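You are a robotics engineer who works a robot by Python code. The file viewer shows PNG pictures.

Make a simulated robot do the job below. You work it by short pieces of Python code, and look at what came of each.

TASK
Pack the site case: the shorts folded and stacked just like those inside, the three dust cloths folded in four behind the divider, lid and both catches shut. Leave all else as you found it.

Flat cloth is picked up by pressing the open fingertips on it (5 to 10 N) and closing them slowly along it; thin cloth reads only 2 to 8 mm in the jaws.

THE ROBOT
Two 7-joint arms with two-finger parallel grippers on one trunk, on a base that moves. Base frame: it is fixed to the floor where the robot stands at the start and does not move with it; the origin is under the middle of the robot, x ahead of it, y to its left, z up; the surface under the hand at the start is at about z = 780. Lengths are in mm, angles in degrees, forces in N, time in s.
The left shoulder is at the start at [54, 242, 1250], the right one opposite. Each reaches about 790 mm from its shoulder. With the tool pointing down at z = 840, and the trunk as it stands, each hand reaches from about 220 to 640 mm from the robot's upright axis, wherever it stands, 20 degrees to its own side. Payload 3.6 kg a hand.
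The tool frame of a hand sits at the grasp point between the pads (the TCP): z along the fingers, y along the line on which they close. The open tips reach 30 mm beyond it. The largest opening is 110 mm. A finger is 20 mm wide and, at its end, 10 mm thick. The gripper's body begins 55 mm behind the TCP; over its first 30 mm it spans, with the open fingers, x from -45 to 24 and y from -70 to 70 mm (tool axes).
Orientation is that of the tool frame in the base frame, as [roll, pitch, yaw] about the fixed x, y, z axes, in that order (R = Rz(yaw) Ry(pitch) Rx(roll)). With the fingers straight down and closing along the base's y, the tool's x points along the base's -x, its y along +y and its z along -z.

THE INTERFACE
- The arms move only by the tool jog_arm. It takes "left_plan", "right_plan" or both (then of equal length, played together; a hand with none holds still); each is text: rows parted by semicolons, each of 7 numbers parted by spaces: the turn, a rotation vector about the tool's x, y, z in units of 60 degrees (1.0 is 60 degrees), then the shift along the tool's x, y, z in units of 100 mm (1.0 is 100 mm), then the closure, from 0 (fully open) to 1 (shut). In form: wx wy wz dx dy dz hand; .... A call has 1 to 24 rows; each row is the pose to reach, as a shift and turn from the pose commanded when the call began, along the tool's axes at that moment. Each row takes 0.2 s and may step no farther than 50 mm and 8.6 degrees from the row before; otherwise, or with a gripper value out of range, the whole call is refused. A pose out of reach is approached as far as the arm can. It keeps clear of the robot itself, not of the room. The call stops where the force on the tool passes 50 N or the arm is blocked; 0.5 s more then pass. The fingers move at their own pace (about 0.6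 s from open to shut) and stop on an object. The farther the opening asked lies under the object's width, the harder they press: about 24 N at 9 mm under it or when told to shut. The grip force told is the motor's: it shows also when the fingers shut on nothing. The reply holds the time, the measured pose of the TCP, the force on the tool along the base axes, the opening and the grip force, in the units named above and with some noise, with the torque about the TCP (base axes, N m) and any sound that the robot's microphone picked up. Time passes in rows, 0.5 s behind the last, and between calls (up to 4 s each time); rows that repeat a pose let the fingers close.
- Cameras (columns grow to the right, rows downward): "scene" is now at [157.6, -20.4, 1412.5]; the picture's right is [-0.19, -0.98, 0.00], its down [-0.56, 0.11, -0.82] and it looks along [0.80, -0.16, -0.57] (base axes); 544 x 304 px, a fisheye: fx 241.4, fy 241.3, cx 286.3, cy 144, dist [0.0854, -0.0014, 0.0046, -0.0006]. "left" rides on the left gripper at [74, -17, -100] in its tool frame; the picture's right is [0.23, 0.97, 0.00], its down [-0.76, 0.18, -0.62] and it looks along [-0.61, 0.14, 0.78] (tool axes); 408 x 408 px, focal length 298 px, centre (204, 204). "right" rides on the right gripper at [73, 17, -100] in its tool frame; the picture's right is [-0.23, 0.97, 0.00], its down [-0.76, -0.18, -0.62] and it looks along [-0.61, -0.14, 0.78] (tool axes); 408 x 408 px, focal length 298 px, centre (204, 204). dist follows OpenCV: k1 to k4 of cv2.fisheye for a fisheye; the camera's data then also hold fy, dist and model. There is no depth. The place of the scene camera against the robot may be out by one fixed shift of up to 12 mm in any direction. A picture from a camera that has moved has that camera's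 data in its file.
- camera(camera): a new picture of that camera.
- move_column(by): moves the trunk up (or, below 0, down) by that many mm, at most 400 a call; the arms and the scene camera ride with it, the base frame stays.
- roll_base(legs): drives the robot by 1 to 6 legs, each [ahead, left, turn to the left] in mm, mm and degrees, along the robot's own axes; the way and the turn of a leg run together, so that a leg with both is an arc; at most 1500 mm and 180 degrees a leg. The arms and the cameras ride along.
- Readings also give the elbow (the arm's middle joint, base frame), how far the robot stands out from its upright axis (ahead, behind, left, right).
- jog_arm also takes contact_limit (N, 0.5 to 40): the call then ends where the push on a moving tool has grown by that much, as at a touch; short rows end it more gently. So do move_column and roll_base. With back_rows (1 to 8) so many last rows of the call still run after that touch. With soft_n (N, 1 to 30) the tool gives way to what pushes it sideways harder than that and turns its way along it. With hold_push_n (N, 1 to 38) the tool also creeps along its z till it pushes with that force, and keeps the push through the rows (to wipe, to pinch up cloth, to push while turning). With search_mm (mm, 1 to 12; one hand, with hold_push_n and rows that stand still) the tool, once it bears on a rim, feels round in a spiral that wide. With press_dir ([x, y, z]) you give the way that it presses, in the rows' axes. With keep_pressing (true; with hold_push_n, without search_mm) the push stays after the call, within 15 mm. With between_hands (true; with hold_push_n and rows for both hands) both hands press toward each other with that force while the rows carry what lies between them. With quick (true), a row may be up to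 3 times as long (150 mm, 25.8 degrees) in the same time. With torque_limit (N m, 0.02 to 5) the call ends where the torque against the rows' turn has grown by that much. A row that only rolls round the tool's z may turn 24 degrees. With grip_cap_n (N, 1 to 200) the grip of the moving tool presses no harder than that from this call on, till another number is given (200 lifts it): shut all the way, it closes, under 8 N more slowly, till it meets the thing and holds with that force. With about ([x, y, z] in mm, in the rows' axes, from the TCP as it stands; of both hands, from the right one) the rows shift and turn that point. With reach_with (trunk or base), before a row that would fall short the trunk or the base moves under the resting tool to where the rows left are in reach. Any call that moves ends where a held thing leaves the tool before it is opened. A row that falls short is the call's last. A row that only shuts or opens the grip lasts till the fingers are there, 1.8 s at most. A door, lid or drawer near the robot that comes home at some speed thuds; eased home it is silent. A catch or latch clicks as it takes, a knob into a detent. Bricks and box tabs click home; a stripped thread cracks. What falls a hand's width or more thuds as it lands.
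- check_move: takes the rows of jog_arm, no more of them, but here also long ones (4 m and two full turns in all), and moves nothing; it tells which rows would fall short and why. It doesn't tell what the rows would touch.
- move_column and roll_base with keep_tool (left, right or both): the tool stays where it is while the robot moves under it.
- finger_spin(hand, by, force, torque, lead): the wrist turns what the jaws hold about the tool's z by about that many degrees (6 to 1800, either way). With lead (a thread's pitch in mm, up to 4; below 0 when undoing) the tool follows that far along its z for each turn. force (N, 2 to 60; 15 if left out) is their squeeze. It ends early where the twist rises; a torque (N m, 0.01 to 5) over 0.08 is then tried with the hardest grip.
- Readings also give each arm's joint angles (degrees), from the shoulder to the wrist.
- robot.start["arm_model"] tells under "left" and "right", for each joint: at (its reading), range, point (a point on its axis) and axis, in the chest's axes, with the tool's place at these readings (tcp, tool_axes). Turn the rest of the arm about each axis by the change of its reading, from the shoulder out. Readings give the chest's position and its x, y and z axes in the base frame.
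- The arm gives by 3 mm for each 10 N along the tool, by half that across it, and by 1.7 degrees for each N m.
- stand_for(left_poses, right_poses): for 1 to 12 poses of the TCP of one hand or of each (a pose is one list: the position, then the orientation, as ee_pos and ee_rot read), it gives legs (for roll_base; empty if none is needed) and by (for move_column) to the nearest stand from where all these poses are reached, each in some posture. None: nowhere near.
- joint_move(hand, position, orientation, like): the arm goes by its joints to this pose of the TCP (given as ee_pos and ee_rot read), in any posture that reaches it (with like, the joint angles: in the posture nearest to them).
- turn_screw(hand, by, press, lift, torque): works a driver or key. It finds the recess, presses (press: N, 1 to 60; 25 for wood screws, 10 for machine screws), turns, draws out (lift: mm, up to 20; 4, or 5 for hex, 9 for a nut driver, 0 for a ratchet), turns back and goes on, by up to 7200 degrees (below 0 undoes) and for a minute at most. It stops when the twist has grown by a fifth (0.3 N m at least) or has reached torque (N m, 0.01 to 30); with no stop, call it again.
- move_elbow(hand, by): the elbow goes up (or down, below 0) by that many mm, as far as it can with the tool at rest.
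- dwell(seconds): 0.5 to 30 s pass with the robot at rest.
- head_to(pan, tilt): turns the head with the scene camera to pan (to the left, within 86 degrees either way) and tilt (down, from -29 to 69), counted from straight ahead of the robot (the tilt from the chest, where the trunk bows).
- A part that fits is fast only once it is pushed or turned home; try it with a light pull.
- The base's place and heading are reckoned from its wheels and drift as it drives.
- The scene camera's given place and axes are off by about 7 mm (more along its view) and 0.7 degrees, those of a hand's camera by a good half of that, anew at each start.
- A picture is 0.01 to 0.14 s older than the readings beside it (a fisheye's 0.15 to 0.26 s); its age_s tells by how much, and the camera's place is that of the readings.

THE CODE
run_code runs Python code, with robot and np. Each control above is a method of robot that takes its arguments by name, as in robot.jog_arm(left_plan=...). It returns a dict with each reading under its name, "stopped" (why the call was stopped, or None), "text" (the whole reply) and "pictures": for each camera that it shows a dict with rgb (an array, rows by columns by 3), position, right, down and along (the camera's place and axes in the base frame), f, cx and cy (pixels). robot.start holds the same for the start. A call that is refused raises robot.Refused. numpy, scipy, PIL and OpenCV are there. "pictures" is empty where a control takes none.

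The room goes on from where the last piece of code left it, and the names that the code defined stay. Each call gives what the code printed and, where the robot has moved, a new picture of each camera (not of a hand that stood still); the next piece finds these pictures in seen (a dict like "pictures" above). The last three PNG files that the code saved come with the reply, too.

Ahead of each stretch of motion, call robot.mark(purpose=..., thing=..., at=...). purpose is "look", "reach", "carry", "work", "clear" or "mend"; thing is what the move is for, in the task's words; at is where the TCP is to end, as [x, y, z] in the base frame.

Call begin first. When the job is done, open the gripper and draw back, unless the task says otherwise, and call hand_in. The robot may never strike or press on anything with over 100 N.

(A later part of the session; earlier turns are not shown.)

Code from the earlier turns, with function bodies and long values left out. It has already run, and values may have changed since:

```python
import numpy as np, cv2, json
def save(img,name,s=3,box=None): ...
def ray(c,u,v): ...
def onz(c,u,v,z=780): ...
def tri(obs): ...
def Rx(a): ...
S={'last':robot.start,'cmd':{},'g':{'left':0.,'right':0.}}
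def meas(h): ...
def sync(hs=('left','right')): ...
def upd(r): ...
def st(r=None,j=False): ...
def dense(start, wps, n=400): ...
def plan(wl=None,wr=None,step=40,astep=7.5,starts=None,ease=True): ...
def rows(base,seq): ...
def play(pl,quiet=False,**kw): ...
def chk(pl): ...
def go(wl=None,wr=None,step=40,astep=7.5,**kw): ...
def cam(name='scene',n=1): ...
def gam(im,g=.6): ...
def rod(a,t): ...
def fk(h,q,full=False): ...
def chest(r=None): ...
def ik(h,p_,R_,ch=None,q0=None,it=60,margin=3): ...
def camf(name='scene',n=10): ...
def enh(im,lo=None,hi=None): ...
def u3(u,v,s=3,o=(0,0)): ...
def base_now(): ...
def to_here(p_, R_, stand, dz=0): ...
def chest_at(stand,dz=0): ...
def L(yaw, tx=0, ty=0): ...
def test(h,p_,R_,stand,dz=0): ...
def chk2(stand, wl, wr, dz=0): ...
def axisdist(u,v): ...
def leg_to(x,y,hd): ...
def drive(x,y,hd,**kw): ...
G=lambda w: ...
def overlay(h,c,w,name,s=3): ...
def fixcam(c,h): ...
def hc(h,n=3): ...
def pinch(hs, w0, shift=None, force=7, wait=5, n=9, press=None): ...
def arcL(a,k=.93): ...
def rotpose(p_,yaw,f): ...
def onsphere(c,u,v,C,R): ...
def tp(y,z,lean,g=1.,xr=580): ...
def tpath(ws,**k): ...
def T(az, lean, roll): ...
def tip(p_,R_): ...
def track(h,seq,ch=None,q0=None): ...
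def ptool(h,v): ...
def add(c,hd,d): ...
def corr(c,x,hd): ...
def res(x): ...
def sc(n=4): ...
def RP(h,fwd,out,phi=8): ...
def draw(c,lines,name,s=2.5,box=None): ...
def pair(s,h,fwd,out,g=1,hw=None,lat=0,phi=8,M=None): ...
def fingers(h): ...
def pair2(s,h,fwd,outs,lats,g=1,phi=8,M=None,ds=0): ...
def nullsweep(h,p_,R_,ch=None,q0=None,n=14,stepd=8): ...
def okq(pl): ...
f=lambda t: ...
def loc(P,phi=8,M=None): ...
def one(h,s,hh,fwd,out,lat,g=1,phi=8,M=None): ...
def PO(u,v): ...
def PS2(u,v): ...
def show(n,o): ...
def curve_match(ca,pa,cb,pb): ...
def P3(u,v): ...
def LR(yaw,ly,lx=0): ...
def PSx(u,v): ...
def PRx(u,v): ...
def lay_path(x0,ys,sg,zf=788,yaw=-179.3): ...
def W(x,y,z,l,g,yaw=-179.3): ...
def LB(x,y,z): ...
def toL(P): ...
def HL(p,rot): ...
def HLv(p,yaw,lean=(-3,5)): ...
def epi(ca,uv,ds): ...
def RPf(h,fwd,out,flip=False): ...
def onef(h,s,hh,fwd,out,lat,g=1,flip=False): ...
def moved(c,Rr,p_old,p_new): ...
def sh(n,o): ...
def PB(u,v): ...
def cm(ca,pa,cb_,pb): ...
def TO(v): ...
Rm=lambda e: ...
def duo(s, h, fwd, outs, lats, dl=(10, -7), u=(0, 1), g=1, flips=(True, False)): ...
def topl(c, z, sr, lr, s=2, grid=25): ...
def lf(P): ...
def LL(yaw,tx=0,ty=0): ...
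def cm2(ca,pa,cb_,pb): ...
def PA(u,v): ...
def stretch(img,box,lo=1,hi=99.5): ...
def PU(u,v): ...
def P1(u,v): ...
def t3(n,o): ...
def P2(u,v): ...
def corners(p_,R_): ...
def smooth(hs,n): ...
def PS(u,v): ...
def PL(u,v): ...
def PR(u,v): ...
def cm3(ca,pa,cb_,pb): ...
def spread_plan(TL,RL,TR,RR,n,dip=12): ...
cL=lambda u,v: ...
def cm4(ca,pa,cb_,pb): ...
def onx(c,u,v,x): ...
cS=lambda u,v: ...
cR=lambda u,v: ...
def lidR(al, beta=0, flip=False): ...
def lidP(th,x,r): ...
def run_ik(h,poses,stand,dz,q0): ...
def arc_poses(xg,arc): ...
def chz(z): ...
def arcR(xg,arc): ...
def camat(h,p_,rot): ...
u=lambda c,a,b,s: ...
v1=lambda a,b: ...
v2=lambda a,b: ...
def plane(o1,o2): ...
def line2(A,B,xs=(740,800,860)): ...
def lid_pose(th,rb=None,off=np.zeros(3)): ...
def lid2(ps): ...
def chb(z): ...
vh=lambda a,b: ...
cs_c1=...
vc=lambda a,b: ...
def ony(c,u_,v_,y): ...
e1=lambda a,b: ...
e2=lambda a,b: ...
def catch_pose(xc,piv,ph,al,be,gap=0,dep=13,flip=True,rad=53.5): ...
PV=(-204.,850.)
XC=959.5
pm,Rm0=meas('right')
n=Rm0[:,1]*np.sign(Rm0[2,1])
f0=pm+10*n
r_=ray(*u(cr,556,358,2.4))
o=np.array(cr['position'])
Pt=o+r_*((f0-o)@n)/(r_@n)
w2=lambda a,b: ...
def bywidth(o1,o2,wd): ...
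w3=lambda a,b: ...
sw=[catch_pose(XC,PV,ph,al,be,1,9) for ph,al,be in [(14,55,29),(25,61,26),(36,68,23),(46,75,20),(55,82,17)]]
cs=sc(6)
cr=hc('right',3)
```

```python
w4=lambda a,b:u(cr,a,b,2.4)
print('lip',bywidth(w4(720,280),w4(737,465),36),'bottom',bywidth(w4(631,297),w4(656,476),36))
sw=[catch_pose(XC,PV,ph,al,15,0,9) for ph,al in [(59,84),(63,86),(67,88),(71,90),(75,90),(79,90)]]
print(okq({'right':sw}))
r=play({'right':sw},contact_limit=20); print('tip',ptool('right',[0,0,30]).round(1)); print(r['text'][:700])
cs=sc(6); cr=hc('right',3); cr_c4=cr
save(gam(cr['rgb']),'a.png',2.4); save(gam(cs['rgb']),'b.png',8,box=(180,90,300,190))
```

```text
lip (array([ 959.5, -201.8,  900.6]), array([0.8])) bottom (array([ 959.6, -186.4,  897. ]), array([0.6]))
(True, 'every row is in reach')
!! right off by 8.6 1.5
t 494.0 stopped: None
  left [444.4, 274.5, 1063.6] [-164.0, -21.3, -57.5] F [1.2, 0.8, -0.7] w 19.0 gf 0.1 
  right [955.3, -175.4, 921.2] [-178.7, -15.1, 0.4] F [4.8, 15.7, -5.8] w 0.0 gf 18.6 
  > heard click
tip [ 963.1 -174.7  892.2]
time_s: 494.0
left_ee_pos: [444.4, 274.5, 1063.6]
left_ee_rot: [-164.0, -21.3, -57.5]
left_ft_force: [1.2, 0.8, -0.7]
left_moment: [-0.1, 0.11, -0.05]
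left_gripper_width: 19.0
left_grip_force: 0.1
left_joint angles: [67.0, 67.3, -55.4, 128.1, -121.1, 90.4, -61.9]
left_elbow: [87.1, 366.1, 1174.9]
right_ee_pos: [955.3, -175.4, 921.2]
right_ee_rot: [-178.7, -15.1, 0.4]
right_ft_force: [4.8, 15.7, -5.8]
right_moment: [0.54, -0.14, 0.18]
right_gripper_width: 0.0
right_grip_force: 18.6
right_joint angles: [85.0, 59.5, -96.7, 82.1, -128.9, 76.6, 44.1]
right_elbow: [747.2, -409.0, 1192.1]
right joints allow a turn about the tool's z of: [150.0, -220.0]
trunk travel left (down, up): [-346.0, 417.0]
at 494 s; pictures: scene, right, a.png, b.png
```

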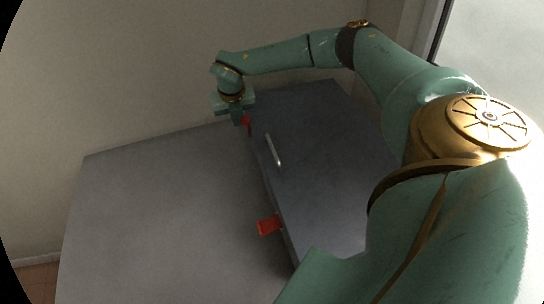

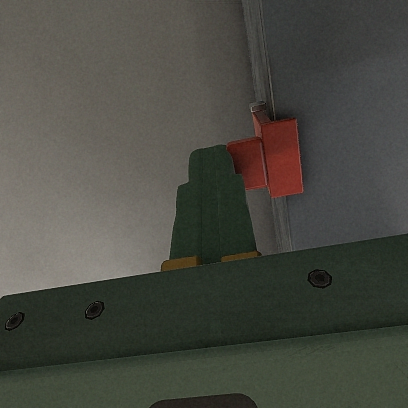

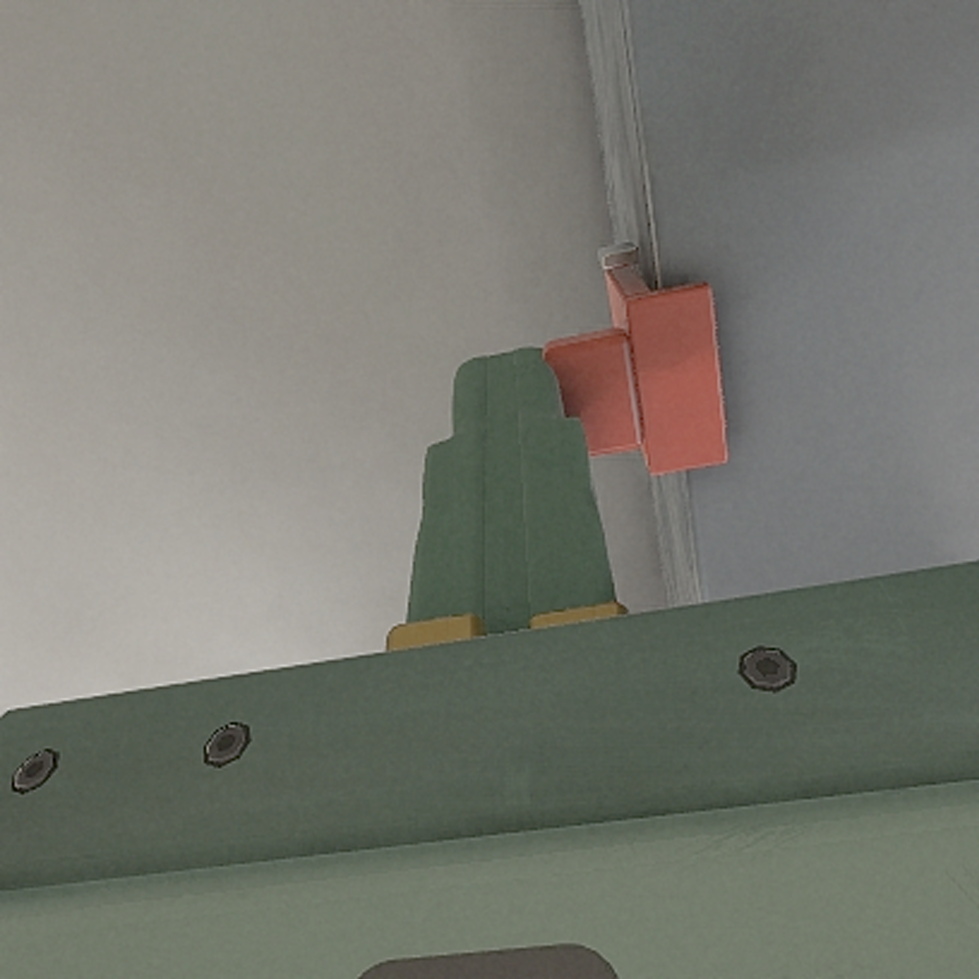

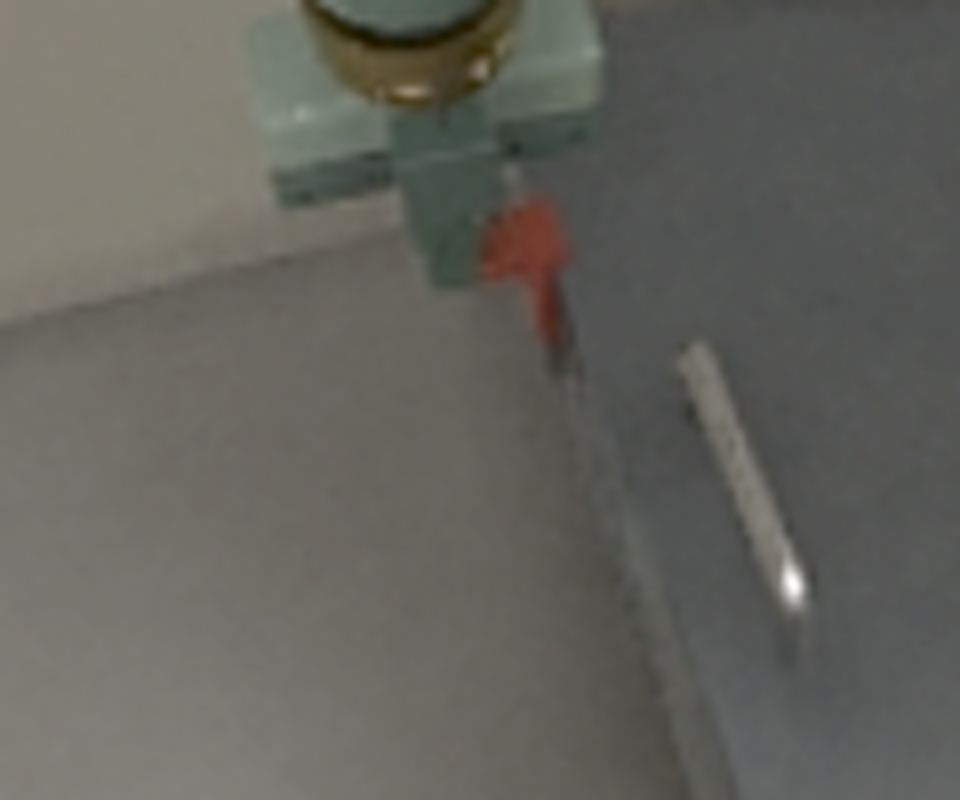

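```python
print('lip',bywidth(w4(710,283),w4(727,463),36),'bottom',bywidth(w4(626,299),w4(650,474),36))
save(gam(cs_c1['rgb']),'b.png',14,box=(245,200,295,245))
print([onz(cs_c1,a,b,853).round() for a,b in [(255.5,222),(260,236),(276,215),(282,230)]], [onz(*u(cs_c1,a+180*8,b+90*8,8),853).round() for a,b in [(402,325),(440,425)]])
XN=647
def near_path(XN,PV):
    ws=[catch_pose(XN,PV,-23,47,12,9,-12),catch_pose(XN,PV,-23,46,12,5,9)]
    sw=[catch_pose(XN,PV,ph,al,be,0,9) for ph,al,be in [(-20,46,12),(-8,48,11),(5,52,10),(18,57,8),(31,62,6),(43,68,3),(54,74,0),(63,78,-2),(72,80,-4)]]
    return ws,sw
ws,sw=near_path(XN,PV)
p0,R0_=S['cmd']['right']
via=[(p0+[0,26,2],R0_,1.),(tip([850,-110,905],lidR(72,14,True)),lidR(72,14,True),1.),(tip([XN+10,-112,866],lidR(48,12,True)),lidR(48,12,True),1.)]
pl=plan(None,via,step=[18,36,36]); allp=pl['right']+ws+sw
print(okq({'right':allp[:12]})); print(len(allp),okq({'right':allp}))
q=np.array(S['last']['right_joint angles'])
for i,(p_,R_,g) in enumerate(allp):
    q,e,ea,pts=ik('right',p_,R_,None,q)
    if i%2==0: print(round(e),q.round().astype(int).tolist(),'el',pts[3].round(),'r',round(np.linalg.norm(pts[5]-pts[1])),'tip',(p_+30*R_[:,2]).round())
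```

```text
lip (array([ 961.2, -215.3,  899.2]), array([0.3])) bottom (array([ 961.2, -200. ,  898.6]), array([0.4]))
[array([ 652., -161.,  853.]), array([ 616., -162.,  853.]), array([ 655., -212.,  853.]), array([ 614., -213.,  853.])] [array([ 983., -156.,  853.]), array([ 923., -161.,  853.])]
(True, 'every row is in reach')
23 (True, 'every row is in reach')
0 [85, 58, -97, 81, -129, 77, 44] el [ 750. -399. 1190.] r 494 tip [ 963. -165.  893.]
0 [88, 51, -100, 80, -133, 85, 46] el [ 758. -363. 1194.] r 498 tip [ 948. -135.  897.]
0 [93, 45, -107, 90, -140, 101, 54] el [ 763. -326. 1207.] r 466 tip [ 873. -112.  904.]
0 [95, 38, -112, 97, -142, 113, 60] el [ 762. -290. 1212.] r 442 tip [ 806. -109.  903.]
0 [93, 30, -115, 100, -142, 122, 65] el [ 755. -248. 1203.] r 430 tip [ 741. -109.  892.]
0 [89, 20, -117, 100, -140, 128, 70] el [ 737. -201. 1178.] r 432 tip [ 674. -111.  872.]
0 [81, 18, -120, 98, -143, 127, 75] el [ 724. -195. 1138.] r 439 tip [ 645. -133.  825.]
0 [81, 20, -121, 99, -144, 126, 75] el [ 729. -208. 1135.] r 433 tip [ 649. -153.  818.]
0 [83, 26, -117, 107, -143, 125, 78] el [ 742. -232. 1151.] r 405 tip [ 649. -148.  842.]
0 [84, 36, -111, 118, -143, 120, 81] el [ 755. -287. 1164.] r 361 tip [ 648. -154.  865.]
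0 [82, 51, -103, 127, -141, 111, 81] el [ 754. -363. 1170.] r 319 tip [ 647. -165.  882.]
0 [80, 60, -99, 131, -137, 104, 79] el [ 744. -410. 1175.] r 301 tip [ 646. -179.  890.]
at 494 s; pictures: scene, b.png
```

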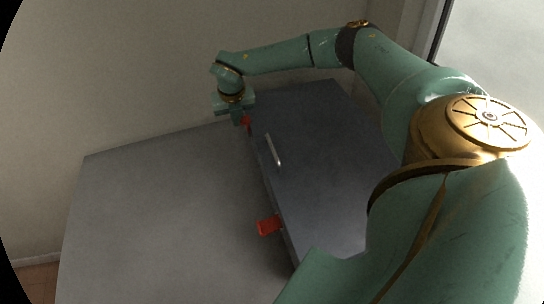

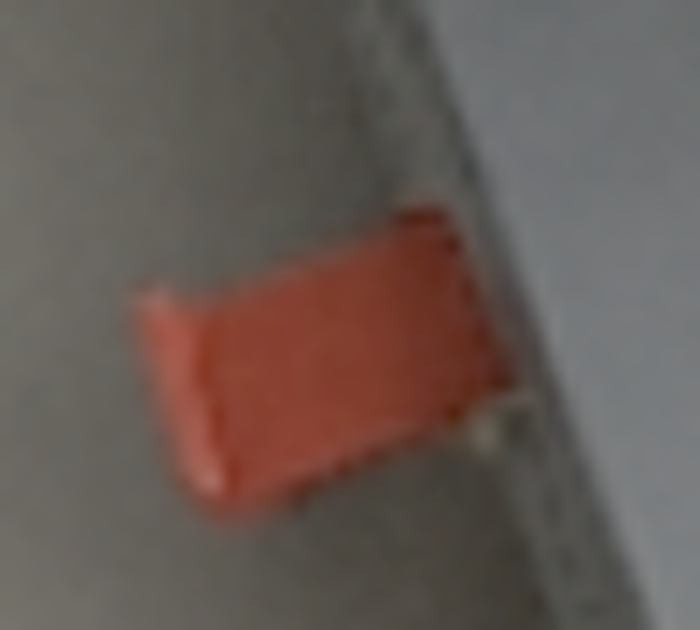

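```python
via[-1]=(tip([636,-114,868],lidR(48,12,True)),lidR(48,12,True),1.)
pl=plan(None,via,step=[18,36,36]); ok,t=okq(pl); print(ok,t)
if ok:
    robot.mark(purpose='reach',thing='near catch',at=[float(v) for v in via[-1][0]])
    play(pl); st(j=True)
    cs=sc(6); cr=hc('right',4); cr_n1=cr; cs_n1=cs
    save(gam(cr['rgb']),'a.png',9,box=(200,60,320,170)); save(gam(cs['rgb']),'b.png',8,box=(180,90,300,190)); save(gam(cr['rgb']),'c.png',2.4)
```

```text
True every row is in reach
t 497.0 stopped: None
  left [443.6, 272.6, 1064.2] [-163.9, -21.3, -57.5] F [1.0, 1.0, -0.7] w 19.0 gf 0.0 
  right [629.2, -99.8, 890.8] [136.4, -8.7, 7.7] F [-0.5, -1.0, 0.5] w 0.0 gf 18.2 
t 497.0 stopped: None
  left [443.6, 272.6, 1064.2] [-163.9, -21.3, -57.5] F [1.0, 1.0, -0.7] w 19.0 gf 0.0 ([67.0, 67.3, -55.4, 128.1, -121.2, 90.4, -61.9], [87.1, 366.1, 1174.9])
  right [629.2, -99.8, 890.8] [136.4, -8.7, 7.7] F [-0.5, -1.0, 0.5] w 0.0 gf 18.2 ([86.6, 17.1, -117.5, 101.6, -139.5, 131.9, 74.4], [726.9, -187.8, 1166.1])
at 497 s; pictures: scene, right, a.png, b.png, c.png
```

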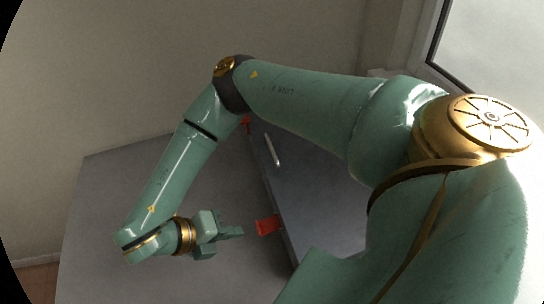

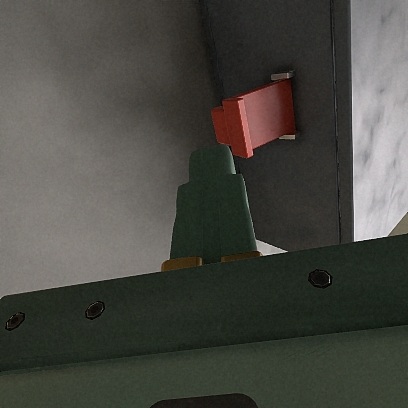

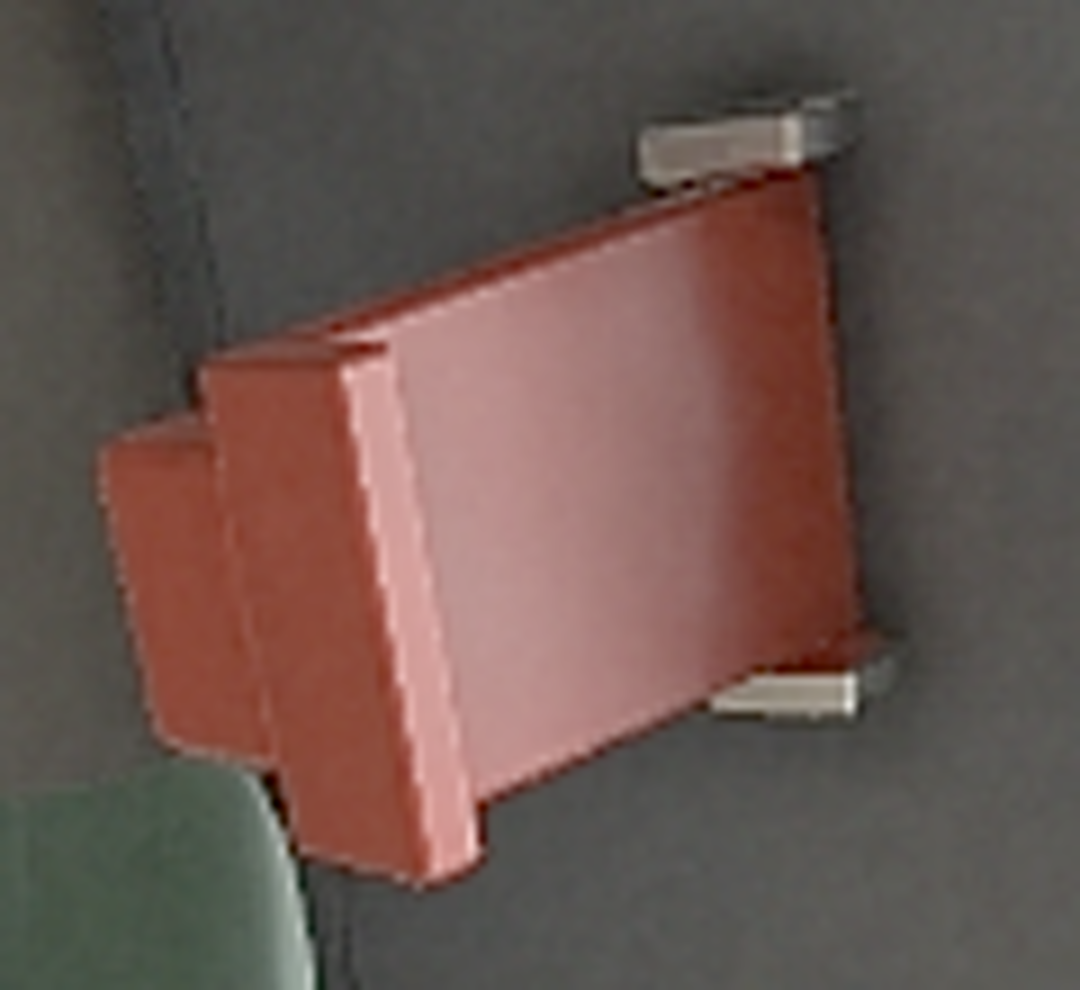

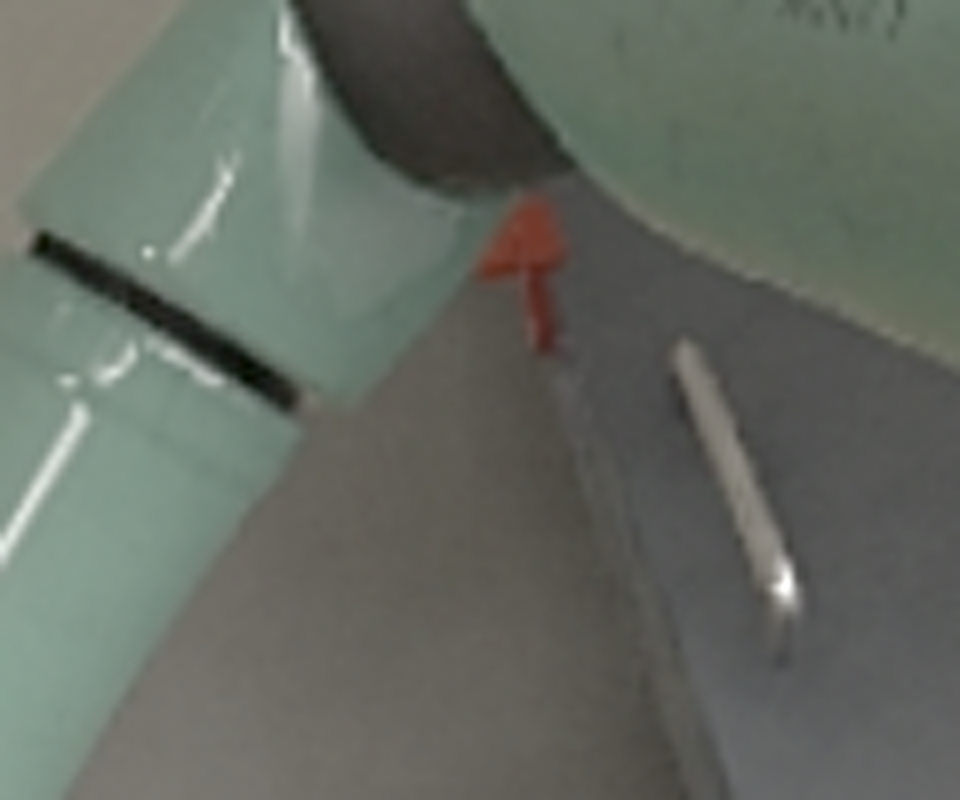

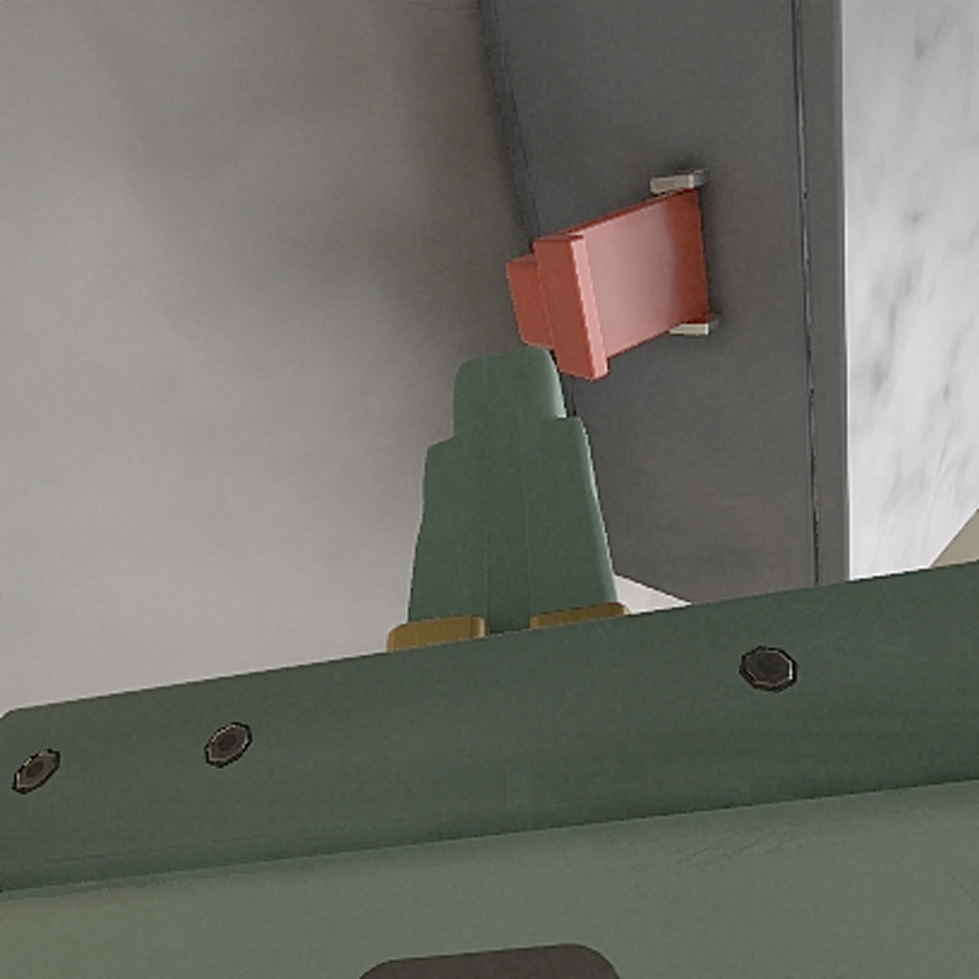

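```python
vn=lambda a,b:(cr_n1,200+(a+.5)/9-.5,60+(b+.5)/9-.5)
print('lip',bywidth(vn(340,366),vn(425,888),36),'bottom',bywidth(vn(198,372),vn(296,848),36),'tab',bywidth(vn(98,452),vn(162,742),22),'lugs',bywidth(vn(793,140),vn(848,695),41.5))
print('lid top edge',line2((e1(352,0),e1(455,360)),(u(cr_n1,841,0,2.4),u(cr_n1,849,575,2.4)),(640,700)))
```

```text
lip (array([ 638.7, -161.3,  851.9]), array([1.])) bottom (array([ 637.9, -166.6,  832.7]), array([0.2])) tab (array([ 640.9, -161.5,  825.9]), array([0.2])) lugs (array([ 639.4, -208.1,  853.8]), array([0.5]))
lid top edge [array([ 640. , -211.5,  893.8]), array([ 700. , -211.1,  894.2])]
at 497 s; pictures: none, as the robot has not moved
```

```python
XN=640.; PN=(-209.5,850.)
ws=[catch_pose(XN,PN,-23,47,12,9,-12),catch_pose(XN,PN,-23,46,12,5,9)]
sw=[catch_pose(XN,PN,ph,al,be,g_,9) for ph,al,be,g_ in [(-19,47,12,1),(-7,50,11,1),(5,54,10,1),(18,59,8,1),(31,64,6,1),(43,70,3,1),(54,76,0,1),(61,80,-2,0),(67,83,-3,0),(72,84,-4,0),(77,84,-4,0)]]
pl=plan(None,ws,step=[26,14]); ok,t=okq({'right':pl['right']+sw}); print(ok,t)
if ok:
    robot.mark(purpose='reach',thing='near catch',at=[float(v) for v in ws[-1][0]])
    play(pl,quiet=True)
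    if not S['bad']:
        robot.mark(purpose='work',thing='near catch',at=[float(v) for v in sw[-1][0]])
        r=play({'right':sw},contact_limit=20); print('tip',ptool('right',[0,0,30]).round(1))
        cs=sc(6); cr=hc('right',3); cr_n2=cr
        save(gam(cr['rgb']),'a.png',2.4); save(gam(cs['rgb']),'b.png',6,box=(190,100,350,270))
```

```text
True every row is in reach
!! right off by 11.3 1.7
t 503.4 stopped: stopped in row 11 (right hand): the force on the tool changed by as much as was asked; the commanded pose now lies on the row's line, as far along as the tool got
  left [443.4, 272.8, 1064.1] [-163.9, -21.3, -57.6] F [1.0, 0.9, -0.7] w 19.0 gf 0.2 
  right [637.2, -176.1, 917.1] [172.5, 3.2, -0.7] F [-3.9, 2.5, -0.6] w 0.0 gf 17.9 
tip [ 635.5 -180.   887.4]
at 503 s; pictures: scene, right, a.png, b.png
```

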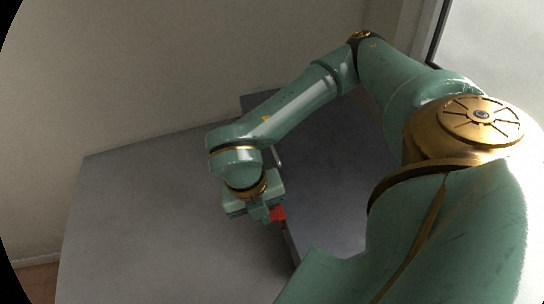

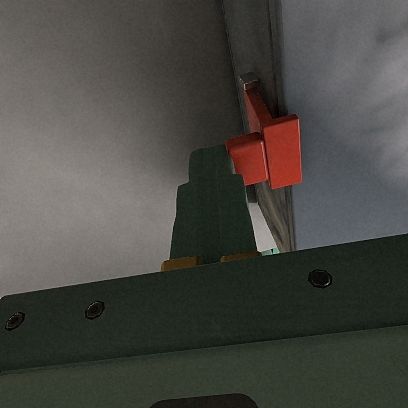

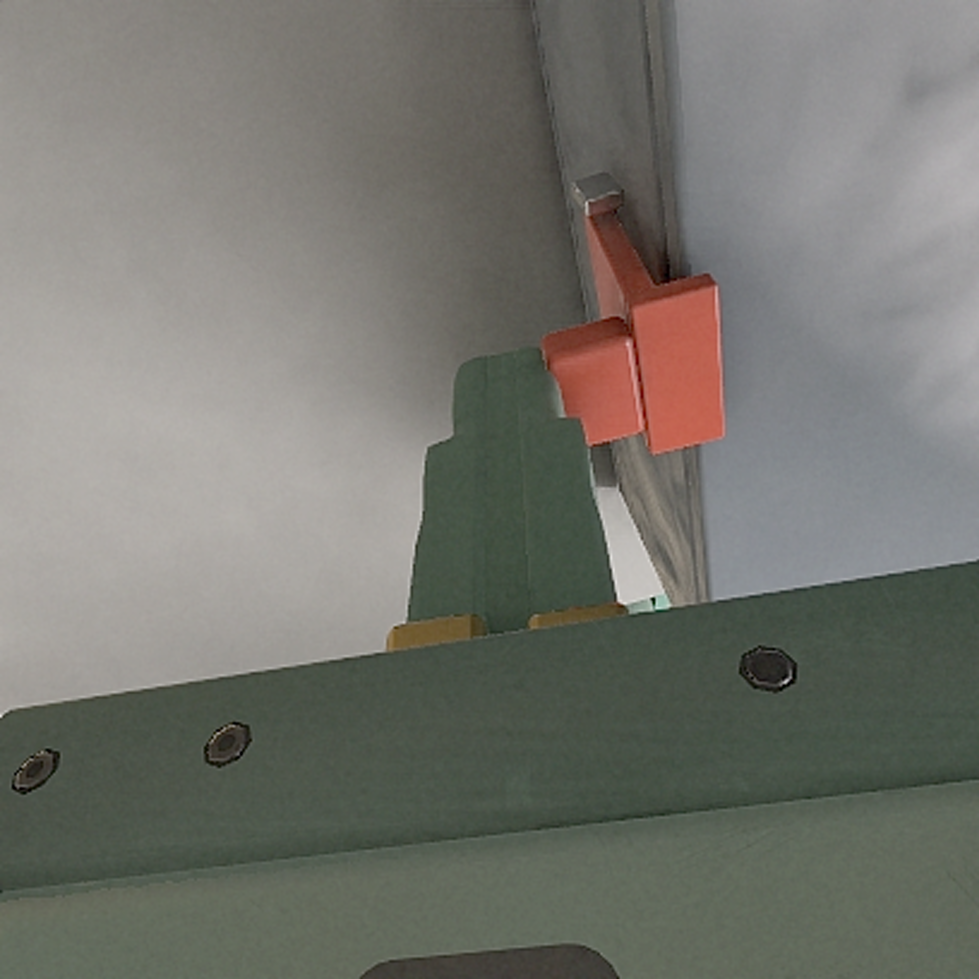

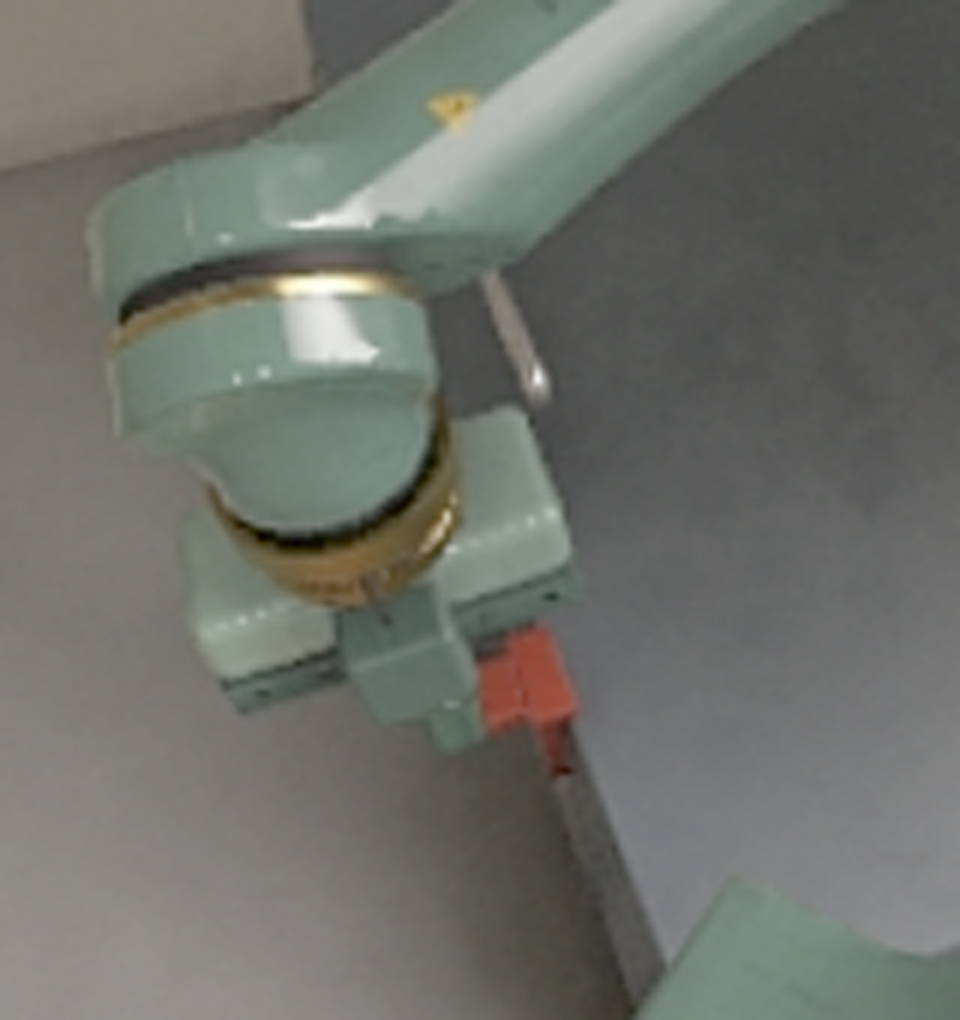

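```python
print(r['text'][-420:]); print([k for k in r if 'heard' in k], r.get('heard'))
w5=lambda a,b:u(cr_n2,a,b,2.4); w6=lambda a,b:u(cr_c4,a,b,2.4)
save(gam(cr_n2['rgb']),'a.png',8,box=(210,60,320,200)); save(gam(cr_c4['rgb']),'b.png',8,box=(210,80,320,220))
print('near: lip',onz(*w5(718,283),899).round(1),onz(*w5(724,437),899).round(1),'lid edge',onz(*w5(674,0),892.5).round(1),onz(*w5(683,270),892.5).round(1),onz(*w5(709,600),892.5).round(1))
print('far: lip',onz(*w6(710,283),899).round(1),onz(*w6(727,463),899).round(1),'lid edge',onz(*w6(630,0),892.5).round(1),onz(*w6(665,280),892.5).round(1),onz(*w6(703,600),892.5).round(1))
```

```text
.0, 417.0]
robot x, y, heading: [257.3, -164.0, 37.8]
stands out: [460.0, 320.0, 590.0, 560.0]
chest position: [285.5, -138.6, 1232.4]
chest axes: [[0.7862, 0.6082, -0.1097], [-0.6119, 0.7909, -0.0005], [0.0865, 0.0675, 0.994]]
head pan, tilt: [-56.0, 45.9]
stopped in row 11 (right hand): the force on the tool changed by as much as was asked; the commanded pose now lies on the row's line, as far along as the tool got
[] None
near: lip [ 653.7 -220.7  899. ] [ 618.2 -220.9  899. ] lid edge [ 696.8 -218.   892.5] [ 654.6 -216.6  892.5] [ 557.  -217.6  892.5]
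far: lip [ 979.1 -215.3  899. ] [ 943.1 -215.4  899. ] lid edge [1026.6 -207.7  892.5] [ 980.2 -208.1  892.5] [ 907.  -208.4  892.5]
at 503 s; pictures: a.png, b.png
```

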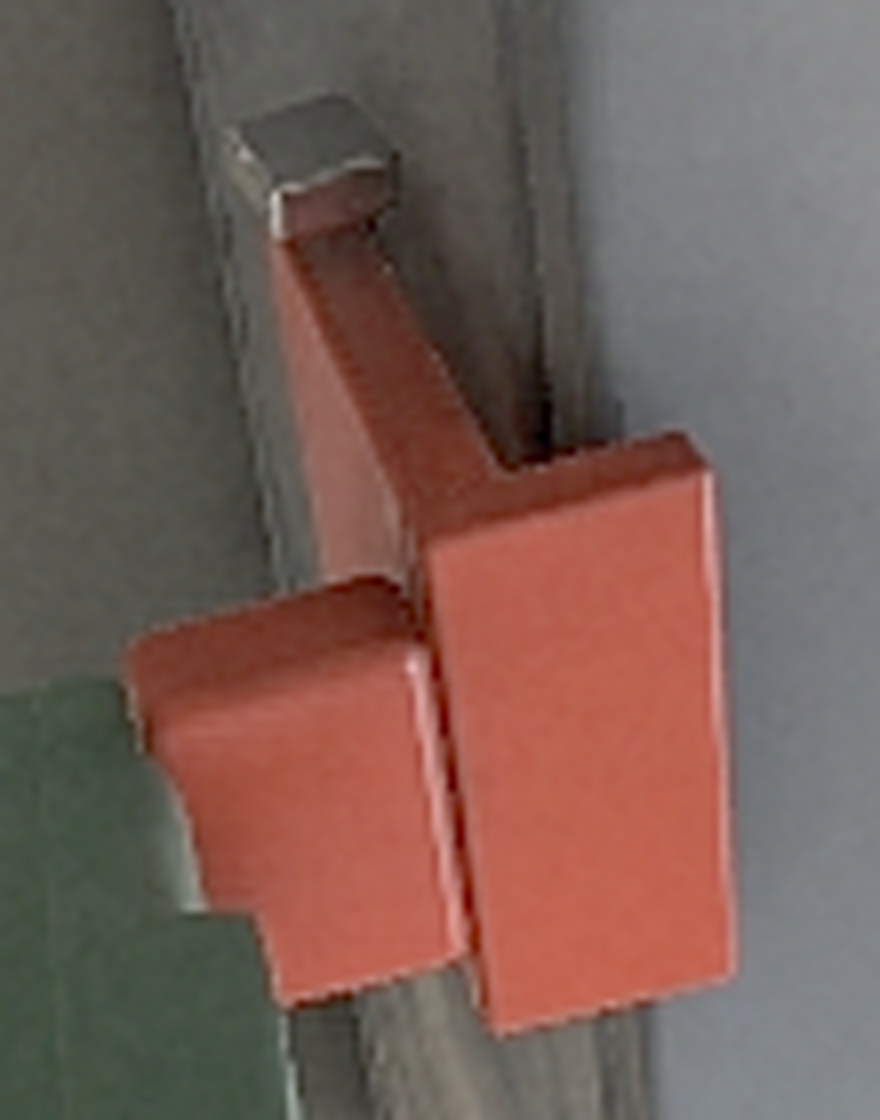

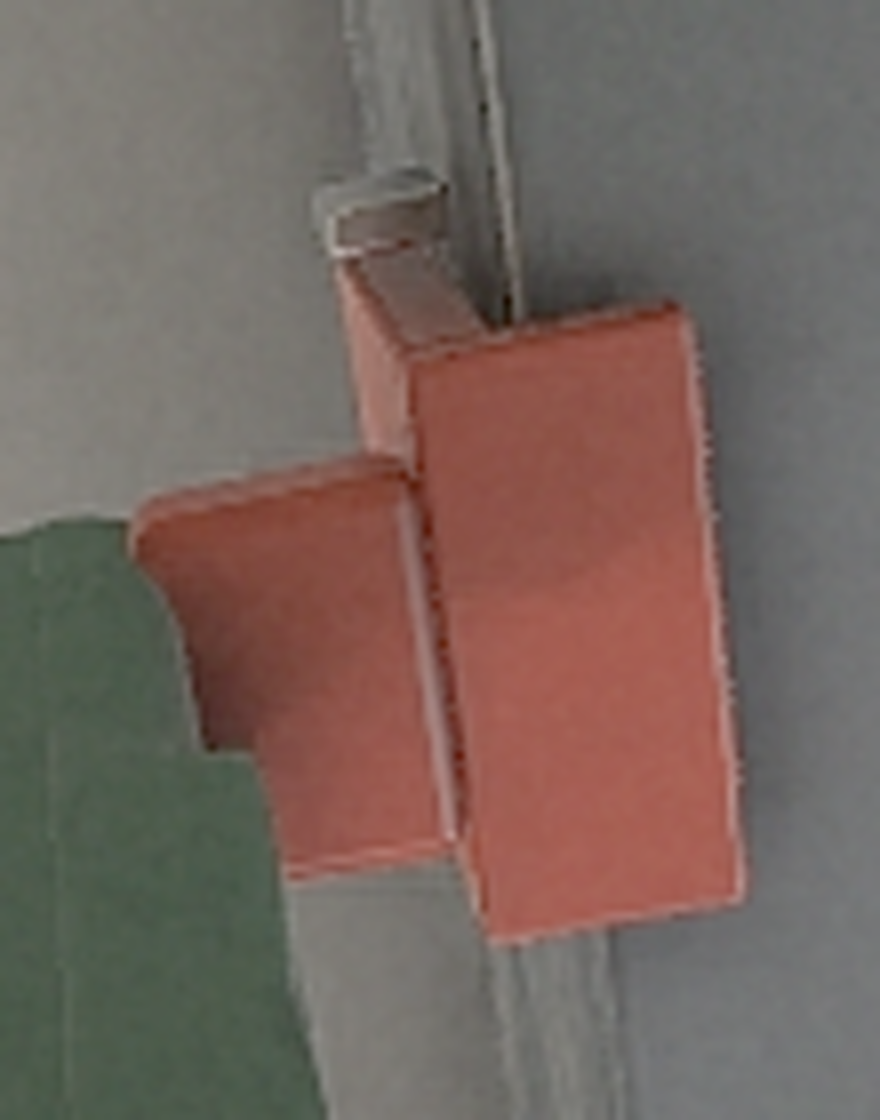

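```python
cs_n2=cs
Rq=lidR(88,-4,True); t0=ptool('right',[0,0,30])
sw=[(tip([638,t0[1]+1-3*i,888.5],Rq),Rq,1.) for i in range(1,7)]
print(okq({'right':sw}))
r=play({'right':sw},contact_limit=32); print('tip',ptool('right',[0,0,30]).round(1))
cs=sc(6); cr=hc('right',3); cr_n3=cr
save(gam(cr['rgb']),'a.png',8,box=(210,60,320,200)); save(gam(cs['rgb']),'b.png',6,box=(190,100,350,270)); save(gam(cr['rgb']),'c.png',2.4)
```

```text
(True, 'every row is in reach')
t 504.9 stopped: None
  left [442.2, 275.0, 1063.3] [-163.9, -21.4, -57.5] F [1.0, 1.3, -1.1] w 19.0 gf 0.1 
  right [638.9, -190.3, 919.4] [178.8, 4.1, 0.2] F [-8.7, 17.5, -2.0] w 0.0 gf 19.1 
tip [ 636.8 -190.9  889.5]
at 505 s; pictures: scene, right, a.png, b.png, c.png
```

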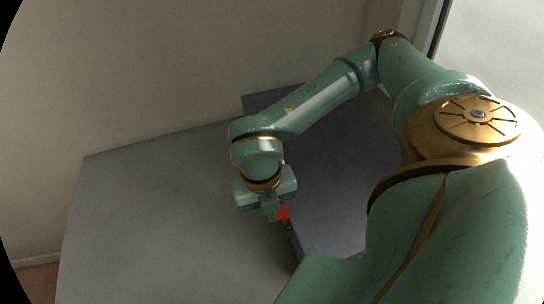

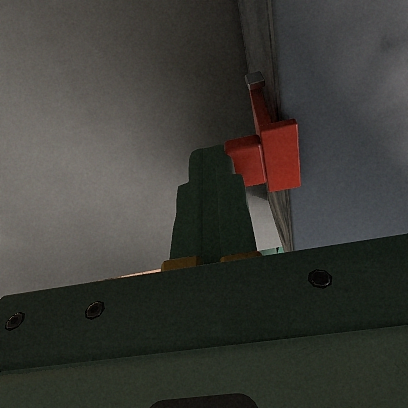

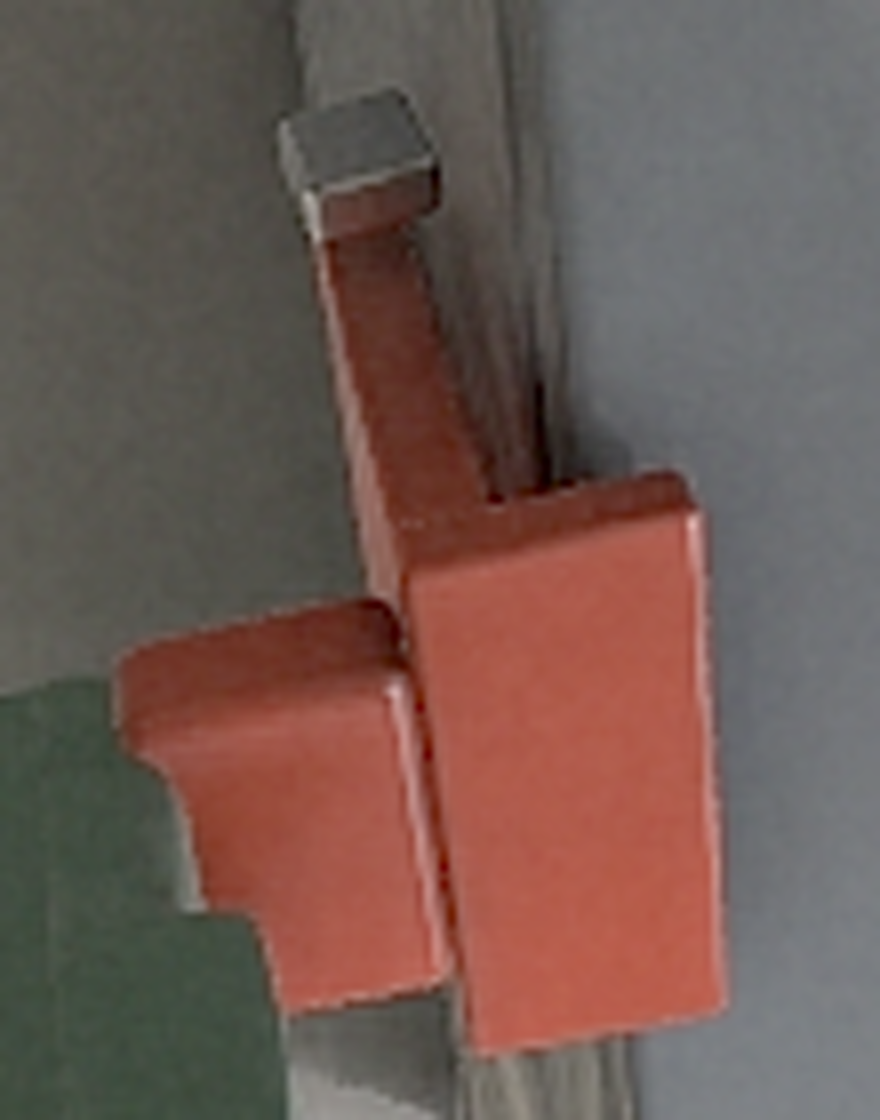

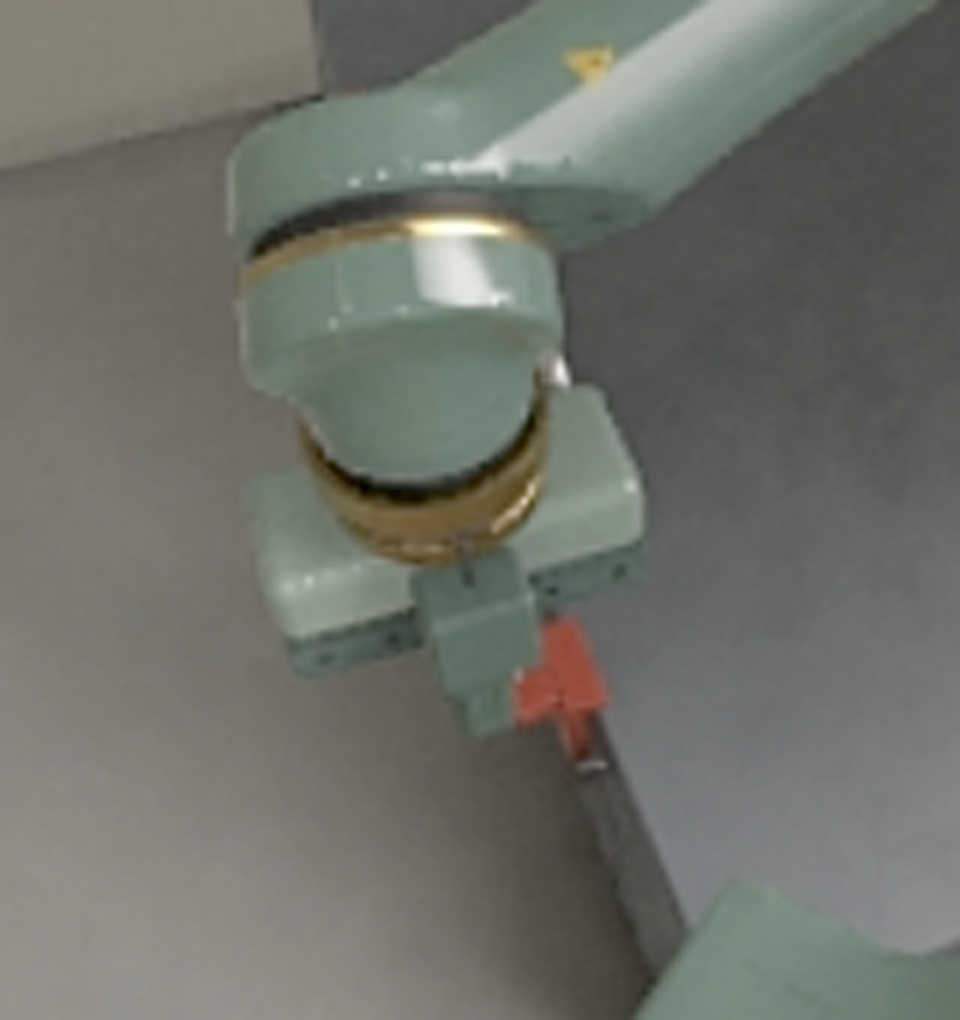

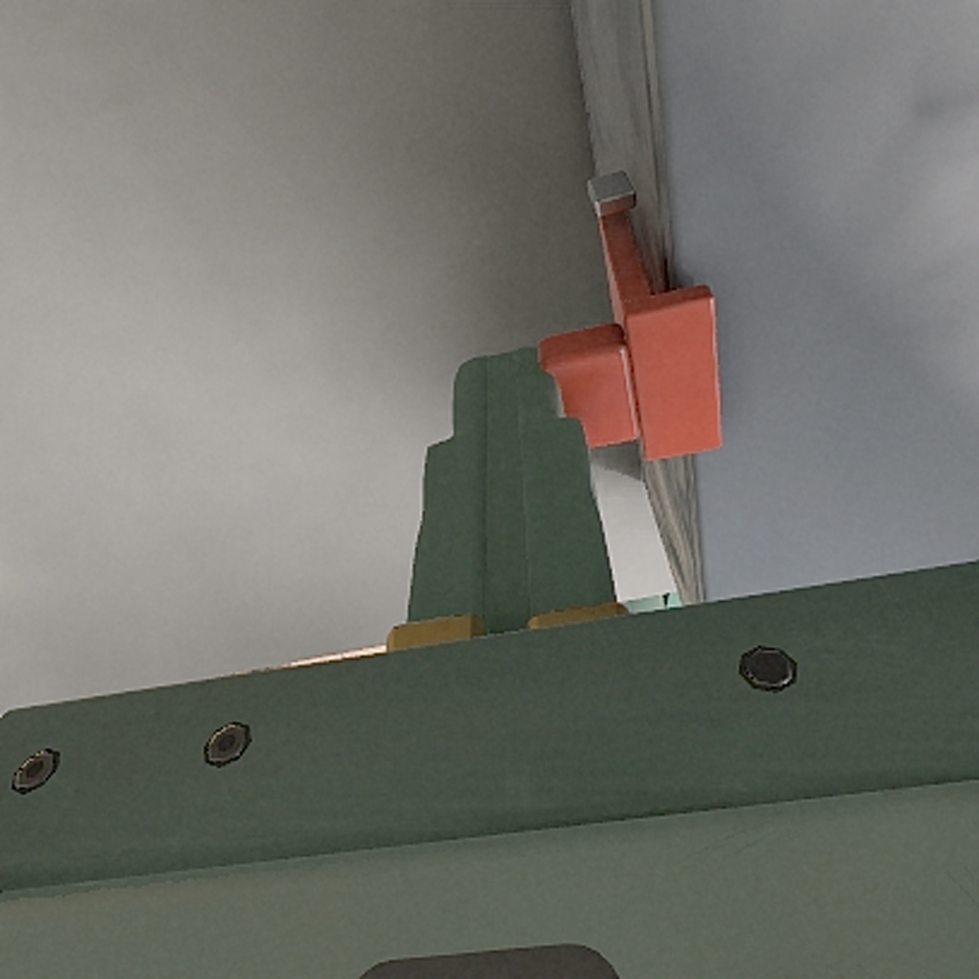

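```python
n3=lambda a,b:(cr_n3,210+(a+.5)/8-.5,60+(b+.5)/8-.5); n2=lambda a,b:(cr_n2,210+(a+.5)/8-.5,60+(b+.5)/8-.5); f4=lambda a,b:(cr_c4,210+(a+.5)/8-.5,80+(b+.5)/8-.5)
for nm,f,lug,o1,o2,i1,i2 in [('far',f4,(322,205),(410,365),(488,945),(690,315),(745,903)),('near 1st',n2,(252,160),(430,545),(492,1038),(712,468),(735,975)),('near 2nd',n3,(298,160),(410,575),(472,1052),(700,510),(725,1012))]:
    print(nm,'cam',np.round(f(0,0)[0]['position']),'top outer',bywidth(f(*o1),f(*o2),35.5),'top inner',bywidth(f(*i1),f(*i2),35.5))
    print('    at z899: outer',onz(*f(*o1),899).round(1),'inner',onz(*f(*i1),899).round(1))
print('lug outer top: far',onz(*f4(330,235),857).round(1),' near1',onz(*n2(276,215),857).round(1),' near2',onz(*n3(316,218),857).round(1))
print('lid edge near2',onz(*u(cr_n3,660,0,2.4),892.5).round(1),onz(*u(cr_n3,676,270,2.4),892.5).round(1),onz(*u(cr_n3,706,600,2.4),892.5).round(1))
st(j=True)
```

```text
far cam [1003. -192. 1037.] top outer (array([ 961.3, -199.9,  899.9]), array([0.5])) top inner (array([ 960.7, -215.5,  898.5]), array([0.4]))
    at z899: outer [ 978.8 -200.   899. ] inner [ 978.5 -215.3  899. ]
near 1st cam [ 719. -179. 1014.] top outer (array([ 635.2, -205.5,  897.5]), array([0.3])) top inner (array([ 635.1, -221.2,  897.8]), array([0.1]))
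    at z899: outer [ 653.8 -205.1  899. ] inner [ 653.6 -220.6  899. ]
near 2nd cam [ 722. -202. 1014.] top outer (array([ 634.5, -215.9,  895.4]), array([0.])) top inner (array([ 636.1, -231.3,  898. ]), array([0.4]))
    at z899: outer [ 654.3 -215.2  899. ] inner [ 654.4 -230.6  899. ]
lug outer top: far [ 981.6 -198.3  857. ]  near1 [ 656.9 -207.2  857. ]  near2 [ 657.3 -216.6  857. ]
lid edge near2 [ 699.3 -225.7  892.5] [ 657.6 -225.6  892.5] [ 560.  -228.3  892.5]
t 504.9 stopped: None
  left [442.2, 275.0, 1063.3] [-163.9, -21.4, -57.5] F [1.0, 1.3, -1.1] w 19.0 gf 0.1 ([66.9, 67.3, -55.4, 128.1, -121.2, 90.4, -61.9], [87.1, 366.1, 1174.9])
  right [638.9, -190.3, 919.4] [178.8, 4.1, 0.2] F [-8.7, 17.5, -2.0] w 0.0 gf 19.1 ([76.5, 68.9, -97.8, 138.0, -138.2, 93.0, 81.0], [724.1, -460.1, 1180.1])
at 505 s; pictures: none, as the robot has not moved
```

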